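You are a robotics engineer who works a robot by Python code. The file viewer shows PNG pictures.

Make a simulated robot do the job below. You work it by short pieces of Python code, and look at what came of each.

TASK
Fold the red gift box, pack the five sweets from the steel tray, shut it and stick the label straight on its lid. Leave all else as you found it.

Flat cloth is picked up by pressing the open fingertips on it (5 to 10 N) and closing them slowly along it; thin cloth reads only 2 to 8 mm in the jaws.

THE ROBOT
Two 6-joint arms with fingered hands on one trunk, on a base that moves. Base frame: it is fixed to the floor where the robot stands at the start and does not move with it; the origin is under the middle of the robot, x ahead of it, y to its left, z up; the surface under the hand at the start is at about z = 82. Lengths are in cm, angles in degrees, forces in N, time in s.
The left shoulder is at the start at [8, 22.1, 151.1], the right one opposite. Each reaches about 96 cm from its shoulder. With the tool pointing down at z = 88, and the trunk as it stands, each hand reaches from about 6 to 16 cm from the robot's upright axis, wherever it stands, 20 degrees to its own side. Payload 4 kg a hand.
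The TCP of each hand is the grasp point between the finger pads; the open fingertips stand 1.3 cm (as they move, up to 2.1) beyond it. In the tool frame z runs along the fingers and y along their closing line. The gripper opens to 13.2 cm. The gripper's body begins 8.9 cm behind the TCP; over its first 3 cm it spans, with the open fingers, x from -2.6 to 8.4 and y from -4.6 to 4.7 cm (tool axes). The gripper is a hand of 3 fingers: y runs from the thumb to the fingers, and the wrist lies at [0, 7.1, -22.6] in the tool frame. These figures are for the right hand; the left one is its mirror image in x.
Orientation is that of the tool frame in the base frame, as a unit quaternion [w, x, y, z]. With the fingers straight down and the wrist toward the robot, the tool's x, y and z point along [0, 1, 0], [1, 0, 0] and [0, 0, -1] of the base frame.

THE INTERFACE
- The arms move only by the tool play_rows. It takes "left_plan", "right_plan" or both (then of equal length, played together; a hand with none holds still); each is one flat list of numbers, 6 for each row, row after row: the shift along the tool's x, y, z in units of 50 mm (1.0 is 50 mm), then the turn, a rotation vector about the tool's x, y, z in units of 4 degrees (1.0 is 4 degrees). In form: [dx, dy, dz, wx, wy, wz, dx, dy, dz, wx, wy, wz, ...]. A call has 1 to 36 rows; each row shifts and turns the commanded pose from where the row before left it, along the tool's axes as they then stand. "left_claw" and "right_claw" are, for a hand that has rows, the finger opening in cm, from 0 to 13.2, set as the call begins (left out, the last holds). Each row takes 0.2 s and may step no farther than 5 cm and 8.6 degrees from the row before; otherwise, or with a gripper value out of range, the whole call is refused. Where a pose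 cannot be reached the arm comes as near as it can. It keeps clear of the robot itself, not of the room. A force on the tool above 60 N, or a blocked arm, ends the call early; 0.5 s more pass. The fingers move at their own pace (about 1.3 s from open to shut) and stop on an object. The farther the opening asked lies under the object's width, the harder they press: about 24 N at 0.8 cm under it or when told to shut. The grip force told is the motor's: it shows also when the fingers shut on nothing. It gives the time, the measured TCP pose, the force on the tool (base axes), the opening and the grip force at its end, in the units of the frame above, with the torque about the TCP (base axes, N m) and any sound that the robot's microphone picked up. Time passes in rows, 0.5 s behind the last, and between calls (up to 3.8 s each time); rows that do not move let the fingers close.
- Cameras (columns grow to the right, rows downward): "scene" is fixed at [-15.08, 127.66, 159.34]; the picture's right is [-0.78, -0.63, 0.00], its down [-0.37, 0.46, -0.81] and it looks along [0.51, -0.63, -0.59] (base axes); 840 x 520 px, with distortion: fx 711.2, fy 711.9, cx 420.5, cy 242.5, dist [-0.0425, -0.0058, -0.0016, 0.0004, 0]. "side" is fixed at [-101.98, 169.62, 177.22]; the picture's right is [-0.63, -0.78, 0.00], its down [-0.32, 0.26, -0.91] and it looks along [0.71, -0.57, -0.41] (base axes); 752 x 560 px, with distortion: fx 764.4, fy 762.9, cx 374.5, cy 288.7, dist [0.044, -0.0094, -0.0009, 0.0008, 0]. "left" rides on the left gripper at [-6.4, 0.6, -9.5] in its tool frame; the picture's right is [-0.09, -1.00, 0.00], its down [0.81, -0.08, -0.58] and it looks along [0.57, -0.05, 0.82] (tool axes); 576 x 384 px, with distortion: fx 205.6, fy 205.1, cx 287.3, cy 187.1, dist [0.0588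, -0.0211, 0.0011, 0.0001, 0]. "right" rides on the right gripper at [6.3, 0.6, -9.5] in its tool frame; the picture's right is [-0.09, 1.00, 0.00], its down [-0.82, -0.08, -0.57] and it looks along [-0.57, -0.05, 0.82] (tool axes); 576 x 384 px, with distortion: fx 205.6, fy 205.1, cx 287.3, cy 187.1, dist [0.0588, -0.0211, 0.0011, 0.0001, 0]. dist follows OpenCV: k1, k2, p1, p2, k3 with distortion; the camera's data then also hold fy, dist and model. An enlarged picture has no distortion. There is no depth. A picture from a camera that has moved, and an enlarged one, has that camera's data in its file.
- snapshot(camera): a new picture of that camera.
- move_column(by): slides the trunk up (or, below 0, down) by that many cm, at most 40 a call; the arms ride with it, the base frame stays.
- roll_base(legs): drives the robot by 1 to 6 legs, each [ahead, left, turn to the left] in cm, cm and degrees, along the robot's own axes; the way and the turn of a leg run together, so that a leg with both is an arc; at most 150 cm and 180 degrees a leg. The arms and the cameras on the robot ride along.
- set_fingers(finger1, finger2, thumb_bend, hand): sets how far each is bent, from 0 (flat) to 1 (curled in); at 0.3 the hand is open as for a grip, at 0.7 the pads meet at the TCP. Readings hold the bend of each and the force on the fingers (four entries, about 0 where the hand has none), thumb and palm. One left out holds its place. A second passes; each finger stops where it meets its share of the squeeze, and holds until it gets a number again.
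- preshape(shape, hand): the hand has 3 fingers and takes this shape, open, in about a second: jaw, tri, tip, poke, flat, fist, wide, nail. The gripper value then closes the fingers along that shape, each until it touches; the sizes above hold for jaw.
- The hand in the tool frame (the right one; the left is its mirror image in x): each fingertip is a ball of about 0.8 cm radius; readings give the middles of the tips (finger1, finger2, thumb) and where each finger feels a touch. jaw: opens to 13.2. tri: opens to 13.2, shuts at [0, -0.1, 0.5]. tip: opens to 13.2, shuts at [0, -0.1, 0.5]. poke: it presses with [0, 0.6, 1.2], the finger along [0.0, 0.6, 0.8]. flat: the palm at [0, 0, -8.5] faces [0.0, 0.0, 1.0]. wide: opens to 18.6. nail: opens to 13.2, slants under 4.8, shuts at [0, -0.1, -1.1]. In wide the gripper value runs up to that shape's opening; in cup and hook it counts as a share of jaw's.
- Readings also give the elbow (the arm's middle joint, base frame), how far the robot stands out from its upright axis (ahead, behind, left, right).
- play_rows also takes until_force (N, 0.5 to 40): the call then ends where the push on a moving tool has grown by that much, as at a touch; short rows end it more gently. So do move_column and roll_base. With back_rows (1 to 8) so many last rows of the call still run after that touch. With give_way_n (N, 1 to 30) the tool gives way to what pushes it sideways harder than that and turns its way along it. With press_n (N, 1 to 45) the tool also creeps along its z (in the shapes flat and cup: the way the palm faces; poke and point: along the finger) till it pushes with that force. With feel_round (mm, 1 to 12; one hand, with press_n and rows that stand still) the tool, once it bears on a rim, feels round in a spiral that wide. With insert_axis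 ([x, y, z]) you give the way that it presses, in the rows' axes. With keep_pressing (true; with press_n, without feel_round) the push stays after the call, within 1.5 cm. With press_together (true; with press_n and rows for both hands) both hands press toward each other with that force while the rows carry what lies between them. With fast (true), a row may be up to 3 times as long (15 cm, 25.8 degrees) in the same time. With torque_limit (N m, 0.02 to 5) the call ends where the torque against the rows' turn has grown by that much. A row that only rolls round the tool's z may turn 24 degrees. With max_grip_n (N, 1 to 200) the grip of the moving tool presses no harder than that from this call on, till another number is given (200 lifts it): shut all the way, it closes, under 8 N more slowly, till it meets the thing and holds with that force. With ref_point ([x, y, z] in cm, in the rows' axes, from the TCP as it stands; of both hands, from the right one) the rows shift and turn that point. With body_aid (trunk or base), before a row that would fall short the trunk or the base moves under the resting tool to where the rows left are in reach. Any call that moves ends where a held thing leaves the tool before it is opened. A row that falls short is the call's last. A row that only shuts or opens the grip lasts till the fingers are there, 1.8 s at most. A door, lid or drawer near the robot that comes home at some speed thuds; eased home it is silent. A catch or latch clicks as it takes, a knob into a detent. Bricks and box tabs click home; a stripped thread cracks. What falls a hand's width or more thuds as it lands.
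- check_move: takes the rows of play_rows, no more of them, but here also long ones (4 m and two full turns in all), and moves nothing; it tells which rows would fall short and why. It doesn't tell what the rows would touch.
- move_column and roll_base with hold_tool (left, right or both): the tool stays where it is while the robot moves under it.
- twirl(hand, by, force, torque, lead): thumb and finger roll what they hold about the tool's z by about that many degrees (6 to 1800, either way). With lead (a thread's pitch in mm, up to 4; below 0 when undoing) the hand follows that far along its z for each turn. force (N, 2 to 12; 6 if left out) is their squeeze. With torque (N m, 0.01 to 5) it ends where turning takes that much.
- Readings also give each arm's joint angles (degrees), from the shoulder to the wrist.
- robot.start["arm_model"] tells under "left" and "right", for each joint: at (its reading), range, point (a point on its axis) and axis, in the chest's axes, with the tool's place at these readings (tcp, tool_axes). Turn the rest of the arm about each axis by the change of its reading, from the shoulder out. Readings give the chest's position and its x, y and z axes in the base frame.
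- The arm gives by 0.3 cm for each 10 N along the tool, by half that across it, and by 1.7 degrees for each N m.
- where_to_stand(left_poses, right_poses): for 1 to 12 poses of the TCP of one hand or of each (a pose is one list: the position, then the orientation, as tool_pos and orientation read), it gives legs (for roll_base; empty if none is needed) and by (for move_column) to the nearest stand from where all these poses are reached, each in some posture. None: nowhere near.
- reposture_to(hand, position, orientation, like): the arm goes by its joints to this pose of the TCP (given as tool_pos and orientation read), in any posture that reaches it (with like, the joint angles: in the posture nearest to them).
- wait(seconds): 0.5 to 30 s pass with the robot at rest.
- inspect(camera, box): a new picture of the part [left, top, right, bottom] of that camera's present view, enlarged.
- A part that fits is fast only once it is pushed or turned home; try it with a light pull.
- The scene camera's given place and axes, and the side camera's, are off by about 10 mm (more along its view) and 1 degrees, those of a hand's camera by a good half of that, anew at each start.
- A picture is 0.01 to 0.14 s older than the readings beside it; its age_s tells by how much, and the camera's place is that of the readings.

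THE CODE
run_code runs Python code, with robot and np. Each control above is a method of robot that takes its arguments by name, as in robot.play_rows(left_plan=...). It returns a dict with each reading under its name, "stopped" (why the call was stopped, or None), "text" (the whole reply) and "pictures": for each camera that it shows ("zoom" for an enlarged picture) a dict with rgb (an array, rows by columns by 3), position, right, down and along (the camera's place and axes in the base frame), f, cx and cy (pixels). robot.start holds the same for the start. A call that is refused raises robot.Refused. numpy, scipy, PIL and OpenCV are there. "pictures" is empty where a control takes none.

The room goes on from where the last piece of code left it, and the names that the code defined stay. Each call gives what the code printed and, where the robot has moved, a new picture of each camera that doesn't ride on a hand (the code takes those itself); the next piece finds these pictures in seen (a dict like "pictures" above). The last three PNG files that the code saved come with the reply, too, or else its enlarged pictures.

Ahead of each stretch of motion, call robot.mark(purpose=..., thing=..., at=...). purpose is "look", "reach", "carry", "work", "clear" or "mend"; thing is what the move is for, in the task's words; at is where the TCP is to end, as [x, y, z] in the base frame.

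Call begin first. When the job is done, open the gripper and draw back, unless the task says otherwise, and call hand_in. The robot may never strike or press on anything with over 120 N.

Request:
begin()

```text
The code runs in /workdir/runs/start0.
time_s: 0.0
left_tool_pos: [44.35, 59.35, 91.65]
left_orientation: [0.0, 0.706, 0.708, -0.002]
left_force: [0.1, -0.1, -0.3]
left_wrist_torque: [-0.02, -0.01, 0.01]
left_opening: 13.14
left_finger_force: 0.2
left_shape: jaw
left_bend: [0.3, 0.3, 0.3]
left_finger forces: [0.0, 0.0, 0.0, 0.0, 0.0, 0.1]
left_fingertips: [[-1.15, 7.39, 0.54], [1.16, 7.45, 0.58], [0.04, -7.48, 0.39]]
left_joint angles: [40.8, 32.0, 0.0, 53.1, -27.5, -114.6, -45.7]
left_elbow: [25.53, 37.29, 121.21]
right_tool_pos: [56.72, 0.68, 91.81]
right_orientation: [0.0, 0.707, 0.707, -0.001]
right_force: [0.5, -0.4, 0.1]
right_wrist_torque: [0.01, 0.0, 0.0]
right_opening: 13.21
right_finger_force: 0.0
right_shape: jaw
right_bend: [0.3, 0.3, 0.3]
right_finger forces: [0.0, 0.0, 0.0, 0.0, 0.0, 0.0]
right_fingertips: [[1.29, 7.39, 0.54], [-1.21, 7.41, 0.57], [-0.06, -7.55, 0.33]]
right_joint angles: [-22.2, 40.1, 0.0, 38.7, 15.6, -115.7, 24.2]
right_elbow: [33.19, -11.76, 125.05]
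trunk travel left (down, up): [-76.4, 7.6]
robot x, y, heading: [-0.17, 0.0, 0.0]
stands out: [70.2, 29.0, 65.0, 31.2]
chest position: [0.41, 0.28, 151.03]
chest axes: [[1.0, 0.0, -0.003], [0.0, 1.0, -0.0016], [0.003, 0.0016, 1.0]]
at 0 s; pictures: scene, side
```

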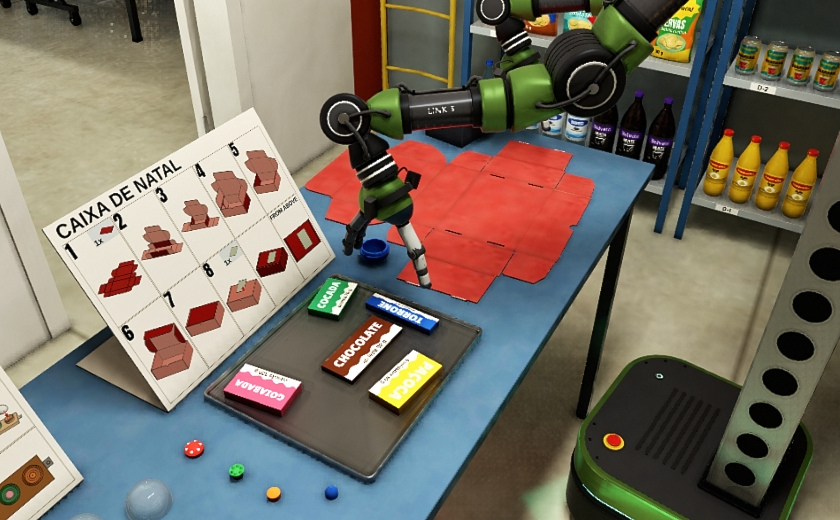

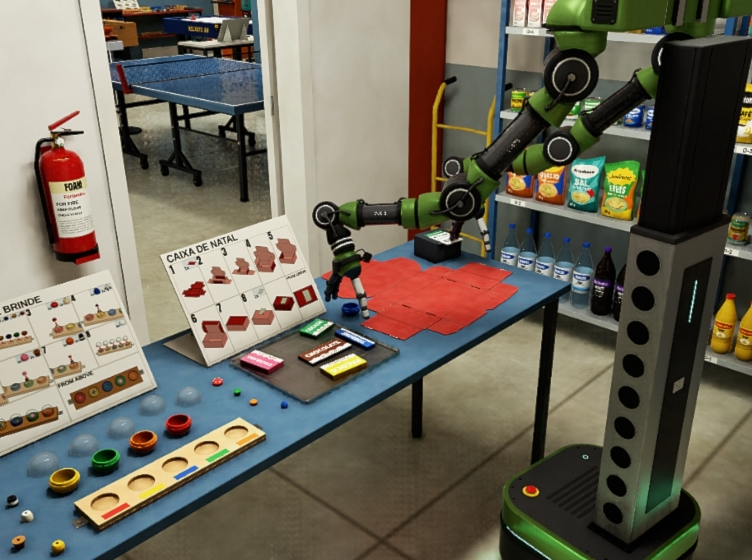

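```python
from PIL import Image
import cv2
def save(p,name,scale=1):
    im=Image.fromarray(p['rgb'] if isinstance(p,dict) else p)
    if scale!=1: im=im.resize((int(im.width*scale),int(im.height*scale)),Image.LANCZOS)
    im.save(name)
print(robot.start.keys())
print(robot.start['pictures'].keys())
print({k:v for k,v in robot.start['pictures']['scene'].items() if k!='rgb'})
r=robot.inspect(camera='scene',box=[30,100,350,420]); print(r['text']); 
z=r['pictures']['zoom'];print(z['rgb'].shape,{k:v for k,v in z.items() if k!='rgb'})
save(z,'card.png')
r=robot.inspect(camera='scene',box=[290,110,620,320]); save(r['pictures']['zoom'],'box.png')
r=robot.inspect(camera='side',box=[300,200,540,360]); save(r['pictures']['zoom'],'box2.png')
```

```text
dict_keys(['stopped', 'text', 'time_s', 'left_tool_pos', 'left_orientation', 'left_force', 'left_wrist_torque', 'left_opening', 'left_finger_force', 'left_shape', 'left_bend', 'left_finger forces', 'left_fingertips', 'left_joint angles', 'left_elbow', 'right_tool_pos', 'right_orientation', 'right_force', 'right_wrist_torque', 'right_opening', 'right_finger_force', 'right_shape', 'right_bend', 'right_finger forces', 'right_fingertips', 'right_joint angles', 'right_elbow', 'trunk travel left (down, up)', 'robot x, y, heading', 'stands out', 'chest position', 'chest axes', 'pictures', 'arm_model'])
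dict_keys(['scene', 'right', 'left', 'side'])
{'position': array([-15.08, 127.66, 159.34]), 'right': array([-0.7769, -0.6297,  0.    ]), 'down': array([-0.3735,  0.4608, -0.8051]), 'along': array([ 0.5069, -0.6254, -0.5932]), 'f': 711.2, 'cx': 420.5, 'cy': 242.5, 'fy': 711.9, 'dist': array([-0.0425, -0.0058, -0.0016,  0.0004,  0.    ]), 'model': 'radial', 'age_s': 0.04}
1.60 times; it has an f, cx and cy of its own
(519, 840, 3) {'position': array([-15.08, 127.66, 159.34]), 'right': array([-0.7769, -0.6297,  0.    ]), 'down': array([-0.3735,  0.4608, -0.8051]), 'along': array([ 0.5069, -0.6254, -0.5932]), 'f': 1135.6, 'cx': 741.9, 'cy': 230.2, 'age_s': 0.04}
at 0 s; pictures: card.png, box.png, box2.png
```

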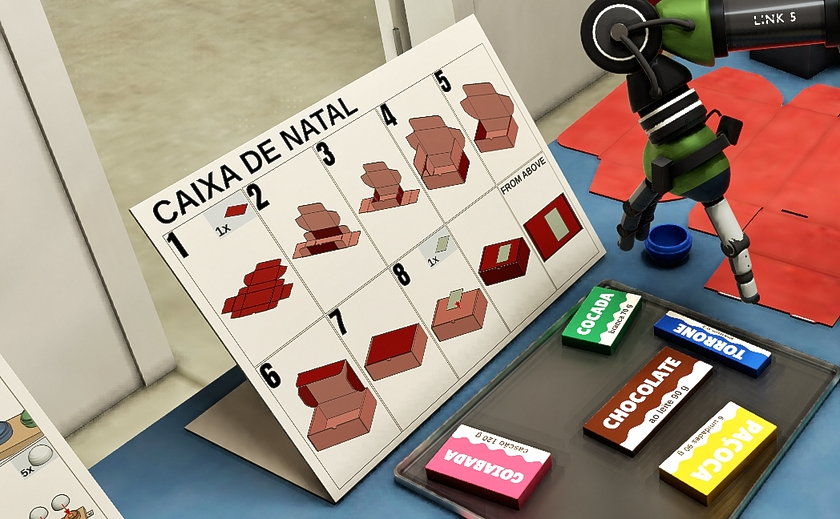

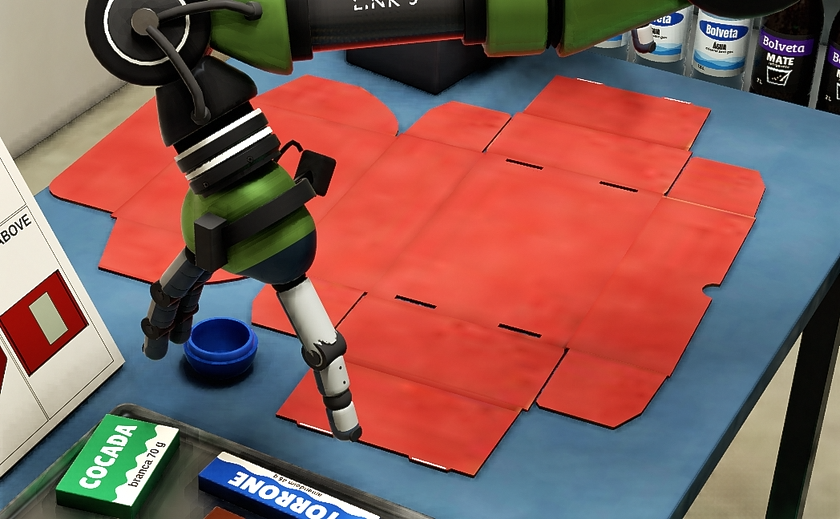

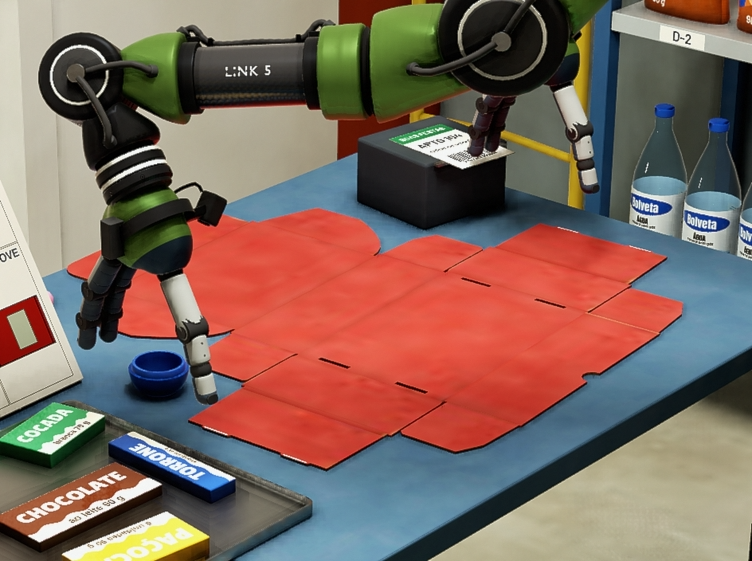

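```python
r=robot.inspect(camera='scene',box=[85,205,205,315]); save(r['pictures']['zoom'],'c1.png')
r=robot.inspect(camera='scene',box=[175,135,305,245]); save(r['pictures']['zoom'],'c2.png')
r=robot.inspect(camera='scene',box=[125,270,265,390]); save(r['pictures']['zoom'],'c3.png')
```

```text
at 0 s; pictures: c1.png, c2.png, c3.png
```

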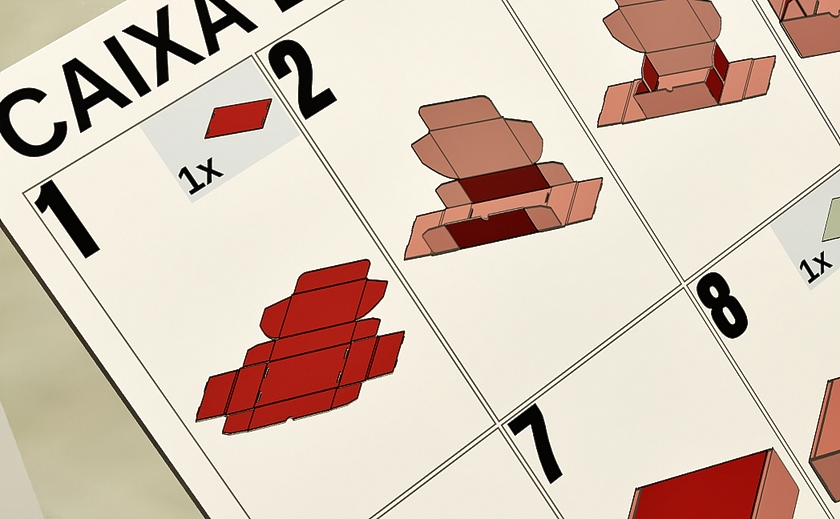

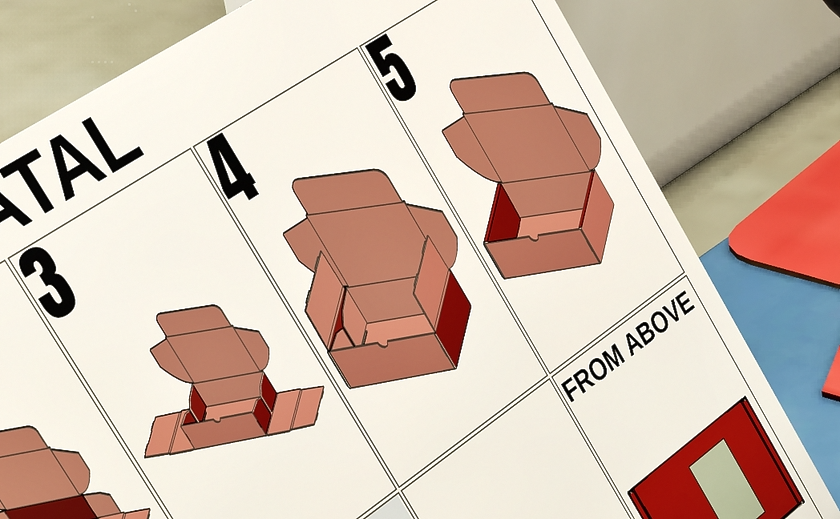

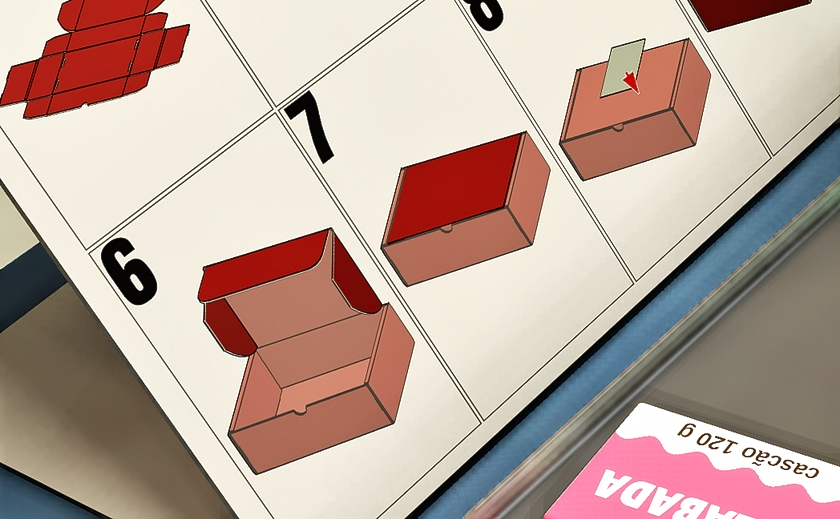

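```python
r=robot.inspect(camera='scene',box=[215,195,335,315]); save(r['pictures']['zoom'],'c4.png')
L=robot.snapshot(camera='left')['pictures']['left'];R=robot.snapshot(camera='right')['pictures']['right']
save(L,'L.png',2);save(R,'R.png',2)
for p in (L,R):print({k:v for k,v in p.items() if k!='rgb'})
import json;print(robot.start['arm_model'])
```

```text
{'position': array([ 44.81,  52.86, 101.36]), 'right': array([-9.956e-01, -9.360e-02,  7.000e-04]), 'down': array([-0.0763,  0.8159,  0.5731]), 'along': array([-0.0542,  0.5705, -0.8194]), 'f': 205.6, 'cx': 287.3, 'cy': 187.1, 'fy': 205.1, 'dist': array([ 0.0588, -0.0211,  0.0011,  0.0001,  0.    ]), 'model': 'radial', 'age_s': 0.039}
{'position': array([ 57.31,   7.08, 101.18]), 'right': array([ 0.9956, -0.0935, -0.0015]), 'down': array([-0.0756, -0.8146,  0.575 ]), 'along': array([-0.055 , -0.5725, -0.8181]), 'f': 205.6, 'cx': 287.3, 'cy': 187.1, 'fy': 205.1, 'dist': array([ 0.0588, -0.0211,  0.0011,  0.0001,  0.    ]), 'model': 'radial', 'age_s': 0.038}
{'left': {'at': [40.83, 31.96, 0.0, 53.06, -27.48, -114.62, -45.74], 'range': [[-107.0, 107.0], [-66.0, 124.0], [0.0, 0.0], [2.0, 147.0], [-164.0, 164.0], [-115.0, 115.0], [-172.0, 172.0]], 'point': [[7.51, 21.82, 10.43], [7.55, 21.84, 0.07], [12.08, 25.75, -9.45], [25.09, 36.97, -29.65], [33.11, 43.89, -34.35], [50.65, 59.04, -36.29], [46.17, 59.05, -41.67]], 'axis': [[-0.003, -0.0016, 1.0], [0.6538, -0.7567, 0.0007], [0.0, 0.0, 0.0], [0.6538, -0.7567, 0.0007], [-0.7541, -0.6514, 0.0834], [0.5511, -0.6968, -0.4591], [0.6389, -0.0016, 0.7693]], 'slides': [False, False, False, False, False, False, False], 'tcp': [43.69, 59.09, -58.88], 'tool_axes': [[-0.0002, 1.0, 0.0022], [1.0, 0.0002, 0.0051], [0.0051, 0.0022, -1.0]]}, 'right': {'at': [-22.16, 40.12, 0.0, 38.73,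 15.6, -115.73, 24.24], 'range': [[-107.0, 107.0], [-66.0, 124.0], [0.0, 0.0], [2.0, 147.0], [-164.0, 164.0], [-115.0, 115.0], [-172.0, 172.0]], 'point': [[7.51, -22.35, 10.36], [7.55, -22.33, 0.0], [14.29, -19.58, -8.58], [32.69, -12.08, -26.14], [41.97, -8.3, -31.94], [63.12, 0.32, -36.36], [58.65, 0.33, -41.75]], 'axis': [[0.003, 0.0016, -1.0], [0.3772, -0.9261, -0.0004], [0.0, 0.0, 0.0], [0.3772, -0.9261, -0.0004], [0.9092, 0.3704, -0.1901], [0.3159, -0.9112, -0.2644], [-0.6389, 0.0017, -0.7693]], 'slides': [False, False, False, False, False, False, False], 'tcp': [56.16, 0.37, -58.96], 'tool_axes': [[0.0, 1.0, 0.0023], [1.0, 0.0, 0.005], [0.005, 0.0023, -1.0]]}}
at 0 s; pictures: c4.png, L.png, R.png
```

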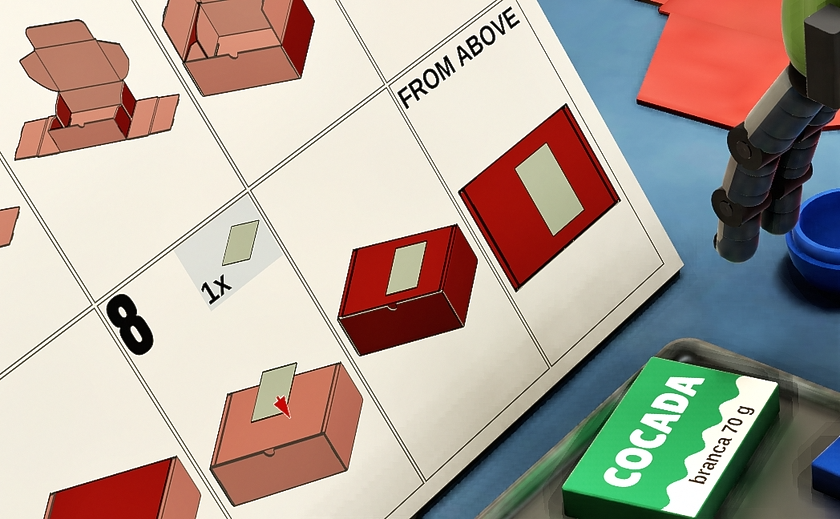

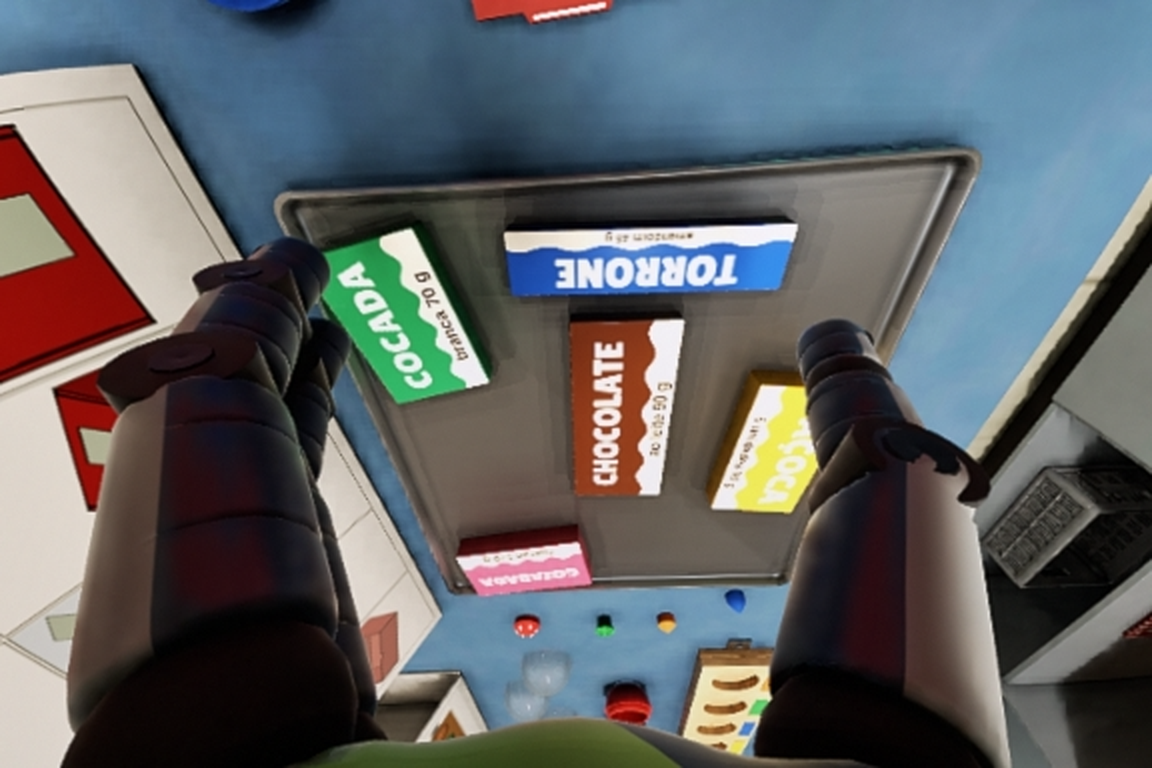

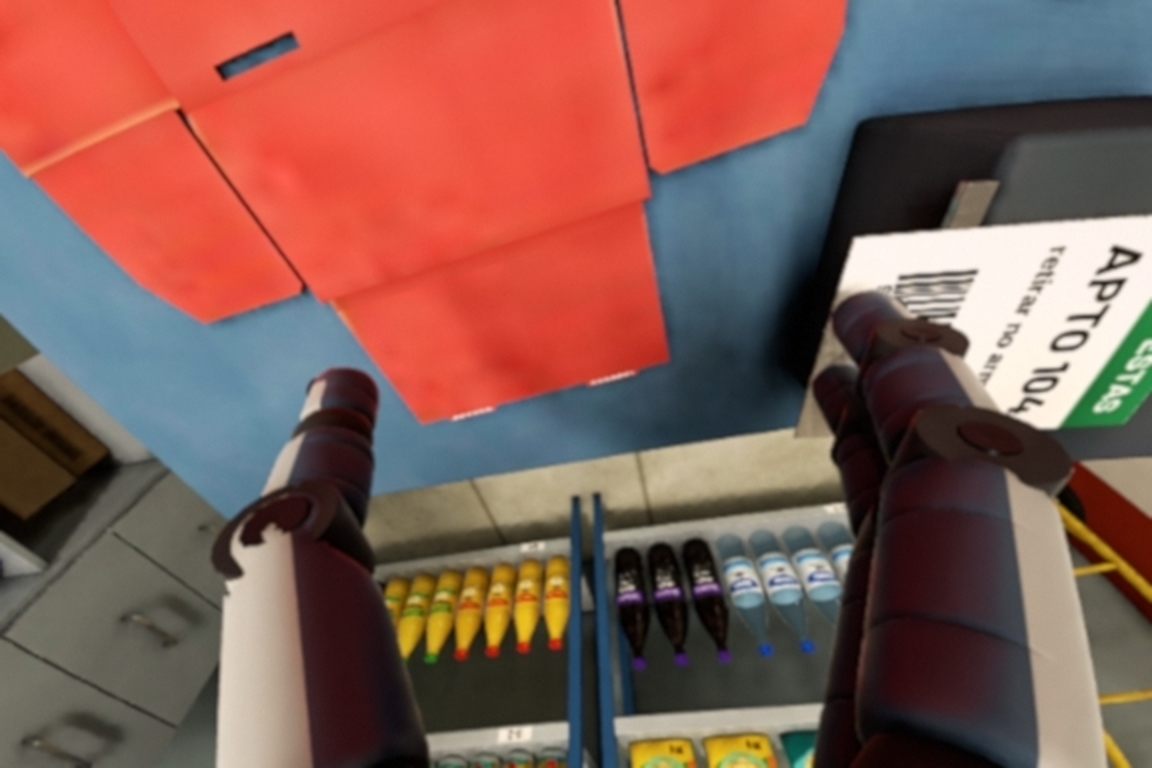

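```python
def proj(p,P):
    P=np.asarray(P,float); d=P-p['position']
    x=d@p['right'];y=d@p['down'];z=d@p['along']
    a=x/z;b=y/z
    if 'dist' in p and p.get('dist') is not None:
        k1,k2,p1,p2,k3=p['dist'];r2=a*a+b*b
        s=1+k1*r2+k2*r2**2+k3*r2**3
        a,b=a*s+2*p1*a*b+p2*(r2+2*a*a), b*s+p1*(r2+2*b*b)+2*p2*a*b
        bad=(r2>3.5)|(z<=0)
    else: bad=z<=0
    u=p['f']*a+p['cx'];v=p.get('fy',p['f'])*b+p['cy']
    u=np.where(bad,-1e4,u);v=np.where(bad,-1e4,v)
    return np.stack([u,v],-1)
def ray(p,u,v):
    K=np.array([[p['f'],0,p['cx']],[0,p.get('fy',p['f']),p['cy']],[0,0,1.]])
    d=p.get('dist'); d=np.zeros(5) if d is None else np.array(d,float)
    a,b=cv2.undistortPointsIter(np.array([[[u,v]]],float),K,d,None,None,(cv2.TERM_CRITERIA_COUNT|cv2.TERM_CRITERIA_EPS,50,1e-9))[0,0]
    r=a*p['right']+b*p['down']+p['along'];return r/np.linalg.norm(r)
def onz(p,u,v,z):
    r=ray(p,u,v);return p['position']+r*(z-p['position'][2])/r[2]
def tri(obs):
    A=np.zeros((3,3));b=np.zeros(3)
    for p,u,v in obs:
        r=ray(p,u,v);M=np.eye(3)-np.outer(r,r);A+=M;b+=M@p['position']
    X=np.linalg.solve(A,b)
    return X,[round(float(np.linalg.norm(np.cross(X-p['position'],ray(p,u,v)))),2) for p,u,v in obs]
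def ortho(p,z,x0,x1,y0,y1,s=12,grid=5):
    # up = +x, left = +y
    xs=x1-(np.arange(int((x1-x0)*s))+.5)/s; ys=y1-(np.arange(int((y1-y0)*s))+.5)/s
    X,Y=np.meshgrid(xs,ys,indexing='ij')
    uv=proj(p,np.stack([X,Y,np.full_like(X,z)],-1)).astype(np.float32)
    im=cv2.remap(p['rgb'],uv[...,0],uv[...,1],cv2.INTER_CUBIC)
    im=np.ascontiguousarray(im)
    if grid:
        ov=im.copy()
        for x in np.arange(np.ceil(x0/grid)*grid,x1,grid):
            r=int((x1-x)*s);cv2.line(ov,(0,r),(im.shape[1],r),(255,255,255),1)
        for y in np.arange(np.ceil(y0/grid)*grid,y1,grid):
            c=int((y1-y)*s);cv2.line(ov,(c,0),(c,im.shape[0]),(255,255,255),1)
        im=cv2.addWeighted(ov,.3,im,.7,0)
        for x in np.arange(np.ceil(x0/grid)*grid,x1,grid):
            cv2.putText(im,'%g'%x,(2,int((x1-x)*s)-2),0,.45,(255,255,0),1)
        for y in np.arange(np.ceil(y0/grid)*grid,y1,grid):
            cv2.putText(im,'%g'%y,(int((y1-y)*s)+2,12),0,.45,(255,255,0),1)
    return im
ZS=robot.inspect(camera='scene',box=[290,110,620,320])['pictures']['zoom']
ZD=robot.inspect(camera='side',box=[300,200,540,360])['pictures']['zoom']
L0=L;R0=R
save(ortho(ZS,82.2,15,90,-20,65),'o1.png');save(ortho(ZD,82.2,15,90,-20,65),'o2.png');save(ortho(R0,82.2,15,90,-20,65),'o3.png')
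```

```text
at 0 s; pictures: o1.png, o2.png, o3.png
```

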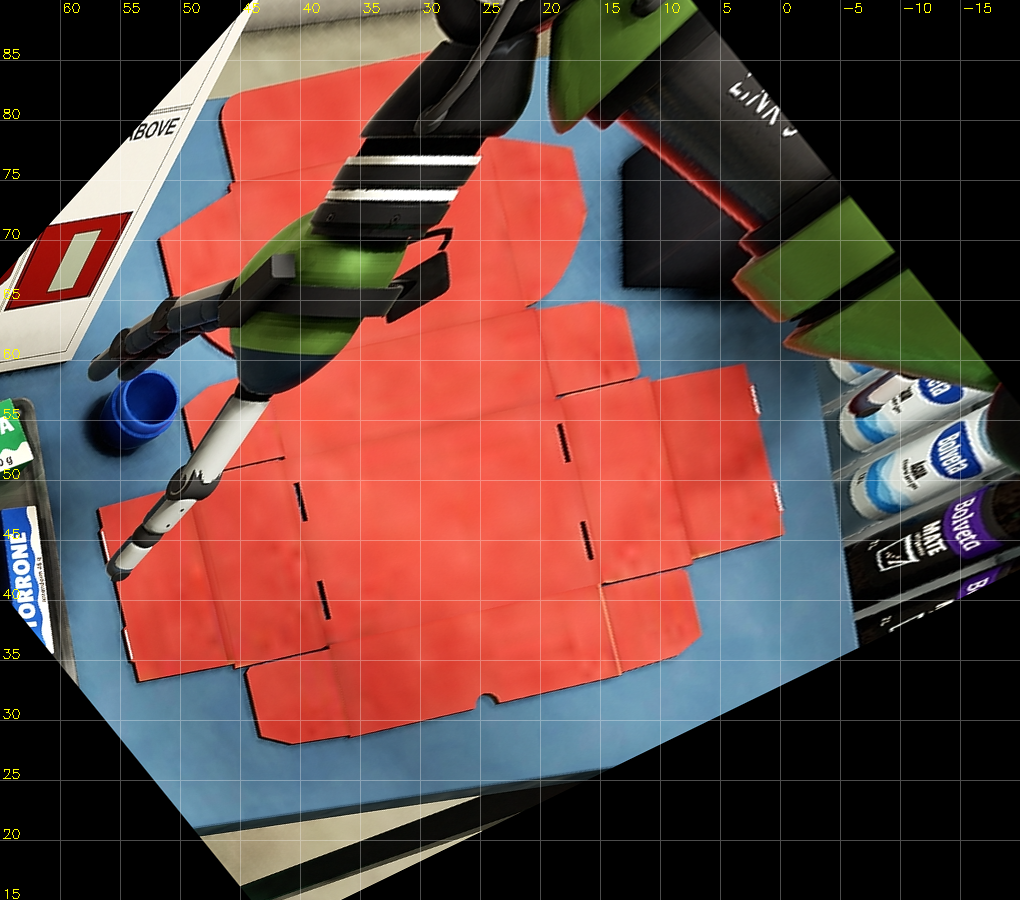

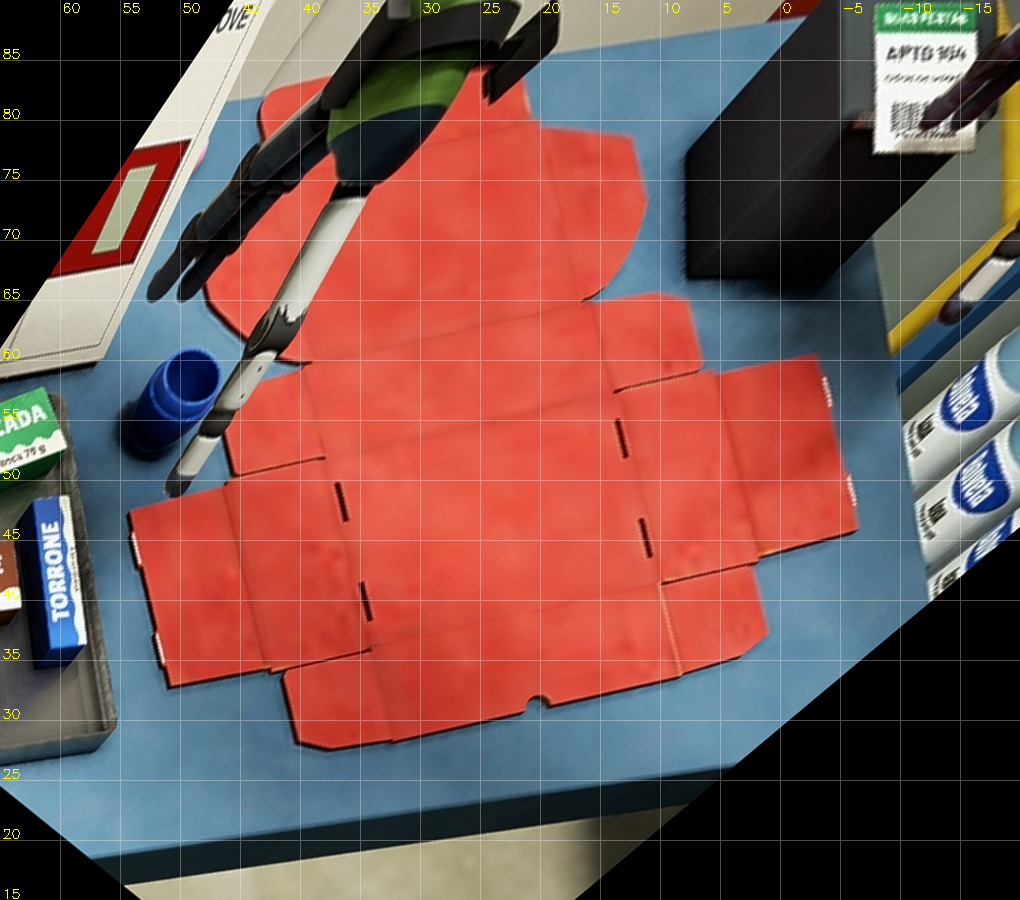

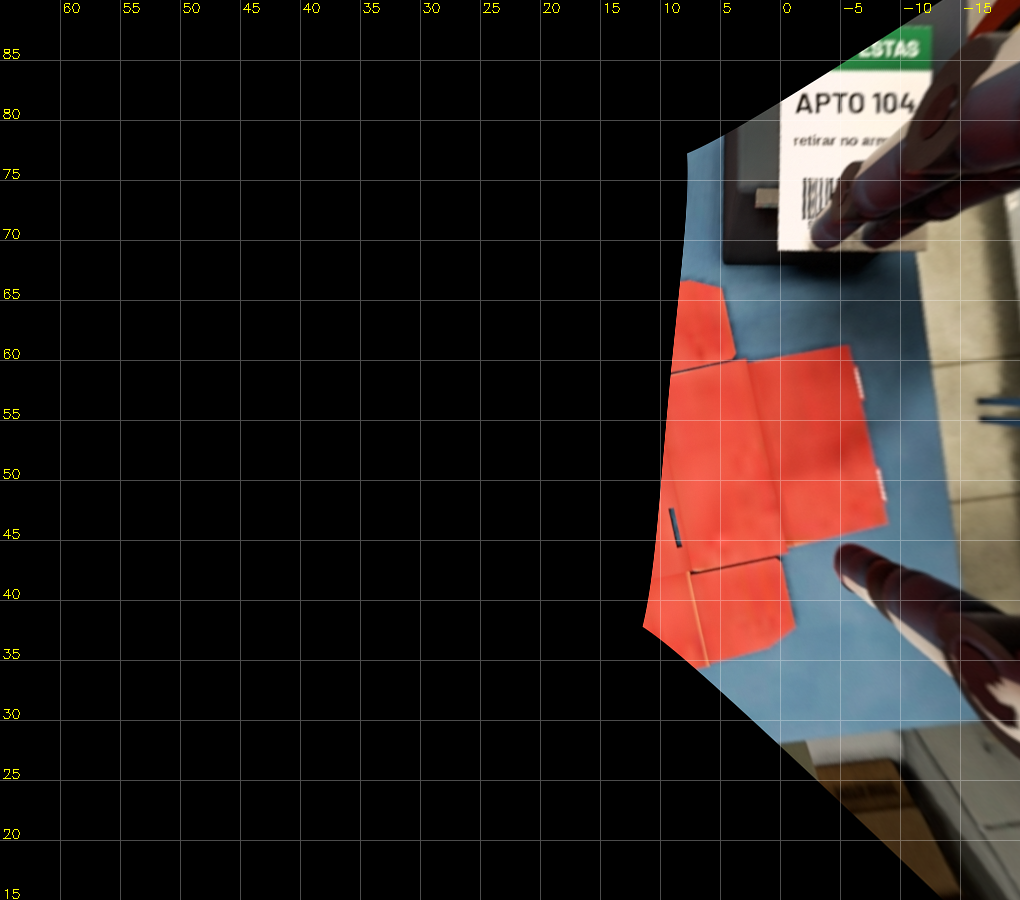

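```python
from scipy.spatial.transform import Rotation as Rot
def Q2R(q): return Rot.from_quat([q[1],q[2],q[3],q[0]]).as_matrix()
def R2Q(R):
    q=Rot.from_matrix(R).as_quat();return [q[3],q[0],q[1],q[2]]
S0=robot.start
def tips(r,h):
    return np.array(r[h+'_tool_pos'])+np.array(r[h+'_fingertips'])@Q2R(r[h+'_orientation']).T
def zoom(cam,box): return robot.inspect(camera=cam,box=[int(b) for b in box])['pictures']['zoom']
def draw(p,pts,col=(0,255,255),rad=0.8):
    im=np.ascontiguousarray(p['rgb'].copy())
    for P in pts:
        u,v=proj(p,P); d=(P-p['position'])@p['along']
        if u>-5000: cv2.circle(im,(int(round(u)),int(round(v))),max(2,int(rad*p['f']/d)),col,1)
    return im
T=np.vstack([tips(S0,'left'),tips(S0,'right')]);print(T)
Z1=zoom('scene',[320,200,500,312]);save(draw(Z1,T),'a.png')
Z2=zoom('side',[310,255,435,348]);save(draw(Z2,T),'b.png')
Z3=zoom('side',[405,205,530,298]);save(draw(Z3,T),'c.png')
```

```text
[[51.74167322 58.21935501 91.09231821]
 [51.79501588 60.5293927  91.04562318]
 [36.86884486 59.3677651  91.28107976]
 [64.10922753  1.96922753 91.25772386]
 [64.12918758 -0.53081242 91.2312317 ]
 [49.16954085  0.61954085 91.49076444]]
at 0 s; pictures: a.png, b.png, c.png
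```

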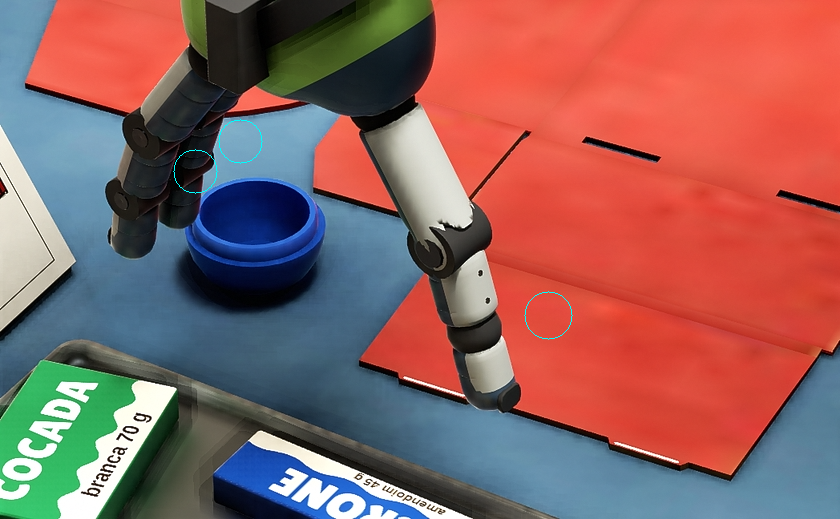

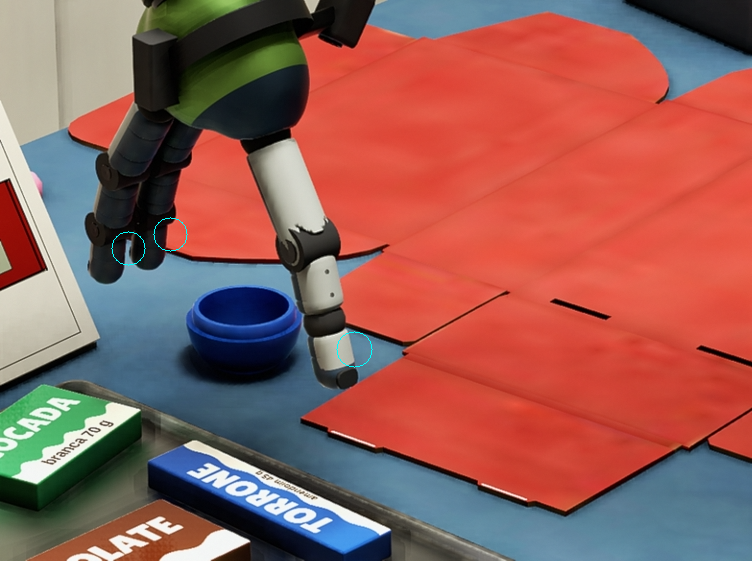

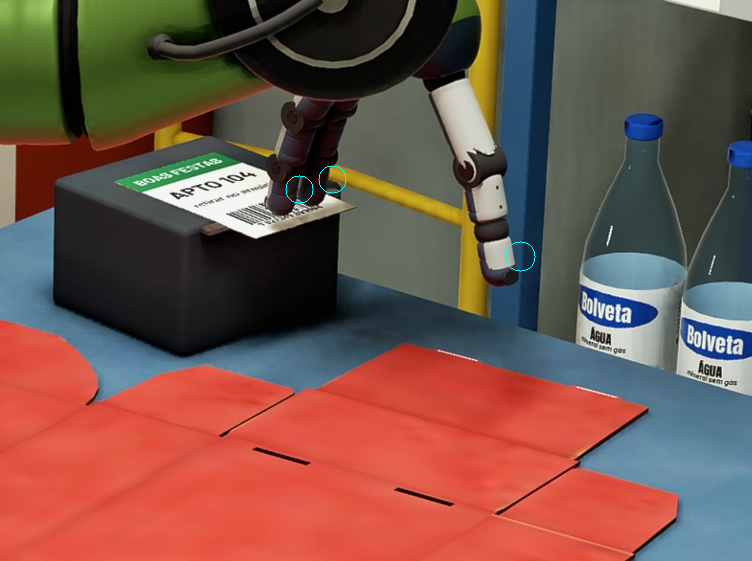

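```python
Z4=zoom('scene',[440,125,620,237]);save(Z4,'a.png')
Z5=zoom('scene',[440,205,620,317]);save(Z5,'b.png')
Z6=zoom('side',[400,255,525,348]);save(Z6,'c.png')
```

```text
at 0 s; pictures: a.png, b.png, c.png
```

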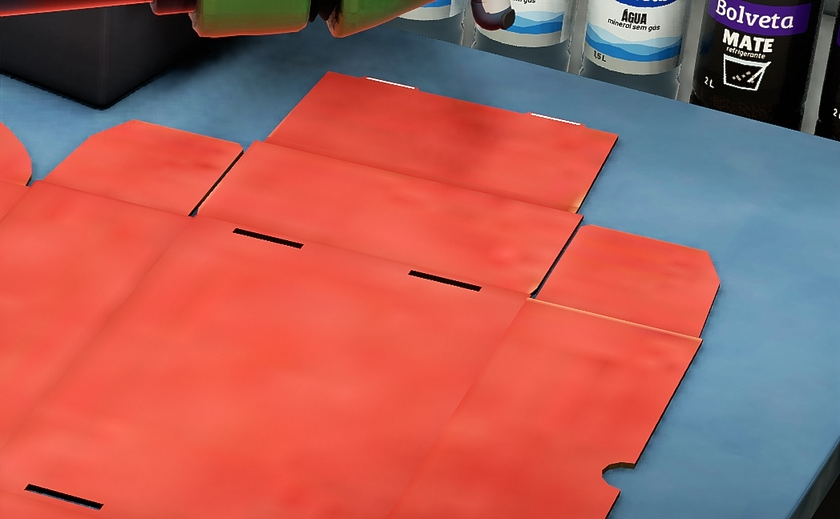

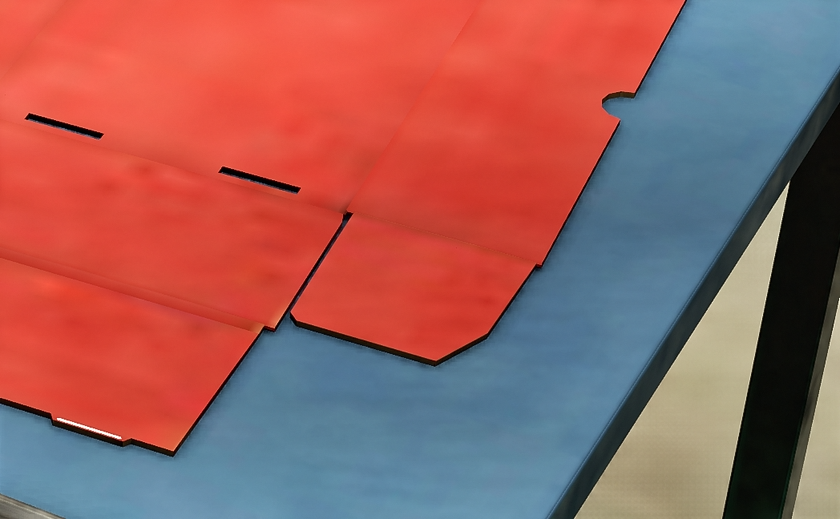

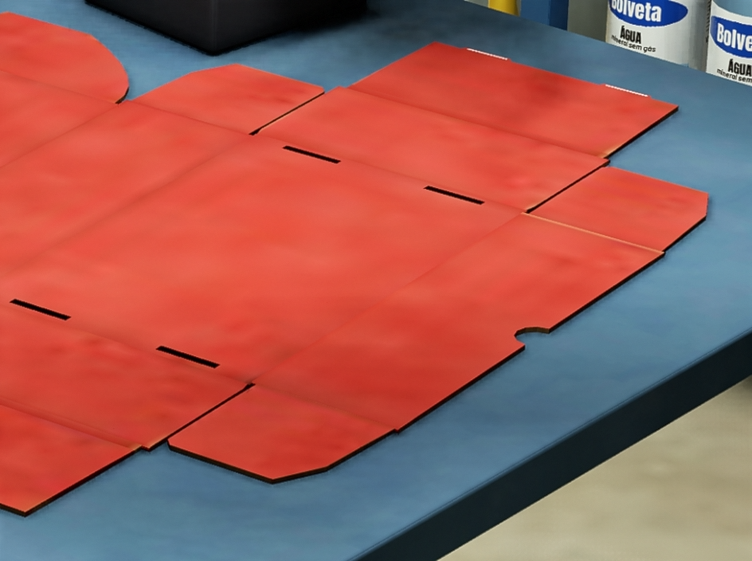

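```python
Z7=zoom('right',[0,0,345,230]);save(draw(Z7,T),'a.png',1.5)
Z8=zoom('right',[300,40,576,224]);save(draw(Z8,T),'b.png',1.5)
Z9=zoom('left',[100,0,490,260]);save(draw(Z9,T),'c.png',1.5)
print(Z7['rgb'].shape)
```

```text
(384, 576, 3)
at 0 s; pictures: a.png, b.png, c.png
```

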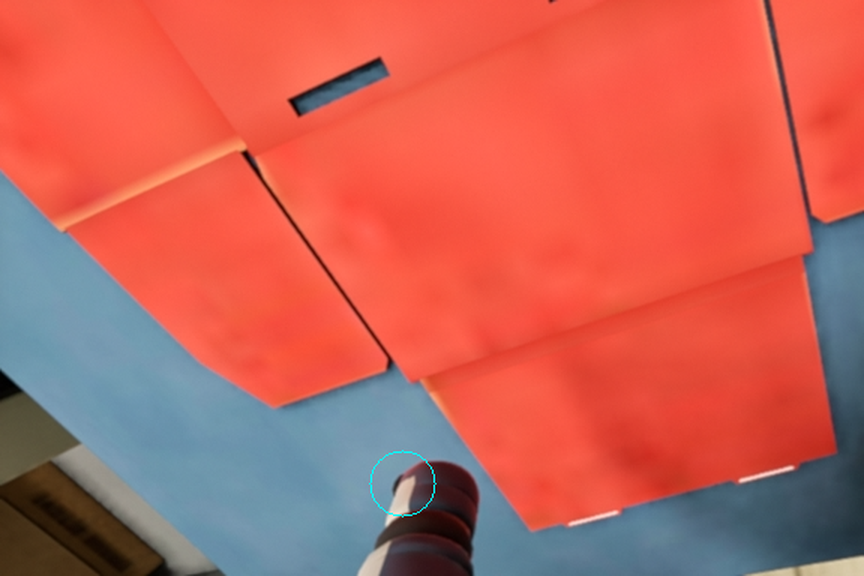

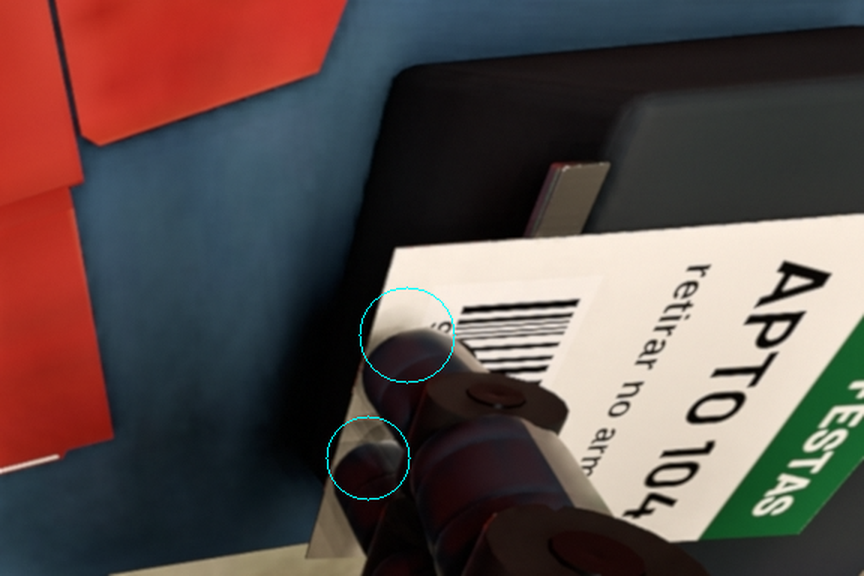

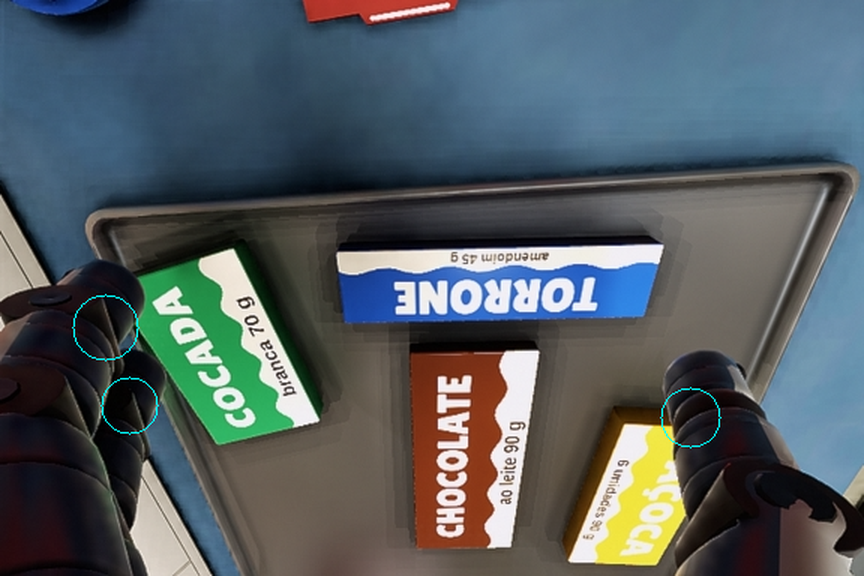

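```python
from scipy.optimize import least_squares
def s15(u,v): return ((u+.5)/1.5-.5,(v+.5)/1.5-.5)
for z in (Z1,Z4,Z5,ZS): z['cam']='scene'
for z in (Z2,Z3,Z6,ZD): z['cam']='side'
for z in (Z7,Z8,R0): z['cam']='right'
for z in (Z9,L0): z['cam']='left'
CAL={c:np.zeros(6) for c in ('scene','side','left','right')}
def fix(p,cal=None):
    c=(cal or CAL)[p['cam']]
    Rm=np.stack([p['right'],p['down'],p['along']],1)
    U,_,Vt=np.linalg.svd(Rm);Rm=U@Vt
    q=dict(p);q['position']=p['position']+Rm@c[:3]
    R2=Rm@Rot.from_rotvec(np.radians(c[3:])).as_matrix()
    q['right'],q['down'],q['along']=R2.T
    return q
OBS={ # name: list of (pic,u,v)
'A':[(Z1,359,361),(Z2,301,419),(Z9,*s15(308,21))],
'B':[(Z1,733,474),(Z2,566,511),(Z5,173,452),(Z6,24,512)],
'C':[(Z4,329,71),(Z6,433,42),(Z3,403,343),(Z7,*s15(836,453)),(Z8,*s15(113,439))],
'D':[(Z4,618,134),(Z6,679,105),(Z3,648,408),(Z7,*s15(532,530))],
'sRN':[(Z4,445,280.5),(Z6,454,194.5),(Z3,424,496.5),(Z7,*s15(339.5,87))],
'sRF':[(Z4,268,238.5),(Z6,311.5,154),(Z3,282,456)],
'sLF':[(Z1,621,149),(Z5,64,126),(Z4,64,497),(Z6,40,309),(Z2,581,309)],
'sLN':[(Z5,259.5,180),(Z6,187.5,356)],
'E':[(Z4,702,339),(Z6,665,251),(Z7,*s15(62,231))],
'F':[(Z5,542,264),(Z6,399,429)],
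'G':[(Z4,709,251),(Z6,708,193),(Z3,678,493),(Z7,*s15(276,407))],
'H':[(Z4,134,120),(Z6,237,64),(Z8,*s15(318,72))],
}
FLAT=list(OBS)
OBS.update({
'labL':[(Z3,257,238),(Z8,*s15(396,248))],'labR':[(Z3,357,206),(Z8,*s15(306,557))],
't1':[(Z9,*s15(336,251)),(Z1,258,431),(Z2,187,440)],'t2':[(Z9,*s15(344,322)),(Z1,213,475),(Z2,148,459)],
't3':[(Z9,*s15(663,244)),(Z2,391,531)],'t4':[(Z9,*s15(644,316)),(Z2,353,553)],
'k1':[(Z9,*s15(234,249)),(Z1,177,388),(Z2,141,408)],'k2':[(Z9,*s15(320,421)),(Z2,37,483)],
})
KN=[(Z1,134,236,T[1],3),(Z1,178,207,T[0],3),(Z1,489,387,T[2],3),(Z2,106,267,T[1],2.5),(Z2,148,254,T[0],2.5),(Z2,335,372,T[2],2.5),
(Z3,282,201,T[3],2.5),(Z3,498,271,T[5],2.5),(Z4,493,14,T[5],4),
(Z7,*s15(437,497),T[5],6),(Z8,*s15(415,380),T[3],8),(Z8,*s15(377,488),T[4],8),(Z9,*s15(704,385),T[2],6),(Z9,*s15(104,298),T[0],6),(Z9,*s15(132,380),T[1],6)]
def BA(verbose=True):
    names=list(OBS);cams=list(CAL)
    X0=[tri([(fix(p),u,v) for p,u,v in OBS[n]])[0] if n not in FLAT else onz(fix(OBS[n][0][0]),*OBS[n][0][1:],82.2) for n in names]
    x0=np.concatenate([np.concatenate([CAL[c] for c in cams]),[82.2],np.ravel(X0)])
    def res(x):
        cal={c:x[6*i:6*i+6] for i,c in enumerate(cams)};zt=x[24];X=x[25:].reshape(-1,3);r=[]
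        cache={}
        def F(p):
            if id(p) not in cache: cache[id(p)]=fix(p,cal)
            return cache[id(p)]
        for c in cams:
            s=1 if c in('scene','side') else .55
            r+=list(cal[c]/(s*np.array([.8,.8,1.3,.8,.8,.8])))
        for n,P in zip(names,X):
            for p,u,v in OBS[n]: r+=list((proj(F(p),P)-(u,v))/1.0)
            if n in FLAT: r.append((P[2]-zt)/.03)
        for p,u,v,P,s in KN: r+=list((proj(F(p),P)-(u,v))/s)
        r.append((zt-82.2)/.7)
        return np.array(r)
    o=least_squares(res,x0,loss='soft_l1',f_scale=2)
    x=o.x
    for i,c in enumerate(cams): CAL[c]=x[6*i:6*i+6]
    PT=dict(zip(names,x[25:].reshape(-1,3)))
    cov=np.linalg.inv(o.jac.T@o.jac);sd=np.sqrt(np.diag(cov))
    if verbose:
        print('cost',o.cost,'zt',x[24],sd[24])
        for c in cams: print(c,CAL[c].round(2))
        for i,n in enumerate(names): print(n,PT[n].round(2),sd[25+3*i:28+3*i].round(2),[np.round(proj(fix(p),PT[n])-(u,v),1).tolist() for p,u,v in OBS[n]])
        for p,u,v,P,s in KN: print(p['cam'],np.round(proj(fix(p),P)-(u,v),1))
    return PT,x[24]
PT,zt=BA()
```

```text
cost 47.74358444518065 zt 82.19149066383522 0.09171867374358054
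scene [-0.34 -0.41  0.33  1.    1.22  0.  ]
side [ 0.36 -0.44  0.78  0.11  0.16  0.41]
left [-0.09  0.77  0.02 -0.45 -0.01 -0.02]
right [-0.42 -0.36 -0.31  0.36  0.17 -0.31]
A [48.43 52.24 82.18] [0.1  0.09 0.09] [[-0.1, 0.2], [-0.6, -0.9], [0.7, -0.3]]
B [33.67 48.92 82.19] [0.1  0.11 0.1 ] [[-1.7, 1.5], [-0.3, 0.2], [0.8, -0.7], [1.2, -0.7]]
C [60.99 -5.07 82.2 ] [0.12 0.16 0.1 ] [[-0.7, 0.2], [1.2, -0.4], [1.3, -0.2], [0.6, -0.4], [0.3, -1.1]]
D [46.21 -8.4  82.2 ] [0.12 0.17 0.1 ] [[0.3, 0.7], [-1.0, 0.8], [0.6, -0.9], [0.3, 0.4]]
sRN [45.67  9.28 82.2 ] [0.11 0.14 0.09] [[0.0, 0.0], [0.1, 0.3], [0.3, -0.2], [0.3, -0.3]]
sRF [54.09 11.17 82.19] [0.12 0.14 0.1 ] [[0.3, -0.2], [0.1, 0.3], [-0.5, -0.2]]
sLF [49.01 34.52 82.19] [0.1  0.11 0.09] [[0.3, 0.3], [0.2, -0.1], [-0.1, -0.1], [0.1, -0.2], [-0.5, -0.2]]
sLN [40.57 32.65 82.19] [0.1  0.12 0.1 ] [[0.0, -0.2], [-0.0, 0.3]]
E [34.13  6.31 82.19] [0.12 0.17 0.1 ] [[0.6, -0.9], [-0.7, 0.5], [0.0, -0.1]]
F [28.81 30.43 82.19] [0.11 0.14 0.1 ] [[0.3, 0.0], [-0.3, -0.3]]
G [37.51 -0.82 82.21] [0.12 0.17 0.1 ] [[-1.5, 0.1], [0.1, -0.1], [0.7, 1.4], [-0.2, 0.7]]
H [65.66  5.51 82.18] [0.12 0.13 0.09] [[0.5, -0.2], [-0.3, -0.2], [0.1, -0.1]]
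labL [64.31  3.39 89.47] [0.14 0.14 0.12] [[-0.8, -0.2], [-0.3, 0.2]]
labR [64.28 -4.18 89.48] [0.16 0.21 0.14] [[-1.2, 0.4], [-0.4, 0.7]]
t1 [47.46 59.14 83.68] [0.1  0.09 0.09] [[-1.2, 1.1], [-0.7, 0.4], [5.8, -0.1]]
t2 [47.06 61.97 83.74] [0.1  0.09 0.09] [[0.1, 0.2], [0.3, -1.0], [-0.5, 1.1]]
t3 [35.04 57.71 83.64] [0.12 0.1  0.1 ] [[-1.1, 0.9], [1.3, -0.2]]
t4 [34.54 60.42 83.69] [0.14 0.12 0.11] [[2.3, -1.7], [-2.4, 0.1]]
k1 [51.2  59.29 83.89] [0.1  0.09 0.09] [[-0.0, -0.0], [0.3, -0.1], [-0.3, 0.1]]
k2 [48.2  67.17 83.86] [0.11 0.1  0.1 ] [[-0.3, 0.3], [0.2, 0.1]]
scene [-1.   3.3]
scene [0.4 2.1]
scene [ 0.1 -2.1]
side [0.2 1.5]
side [0.3 0.2]
side [-0.9 -3.4]
side [-3.1  0.6]
side [ 2.6 -3.1]
scene [ 3.2 -4.2]
right [-7.7  1.3]
right [ 1.1 -9.5]
right [-0.1 -3.6]
left [-6.9 -0.1]
left [ 2.8 -5.3]
left [ 0. -5.]
at 0 s; pictures: none, as the robot has not moved
```

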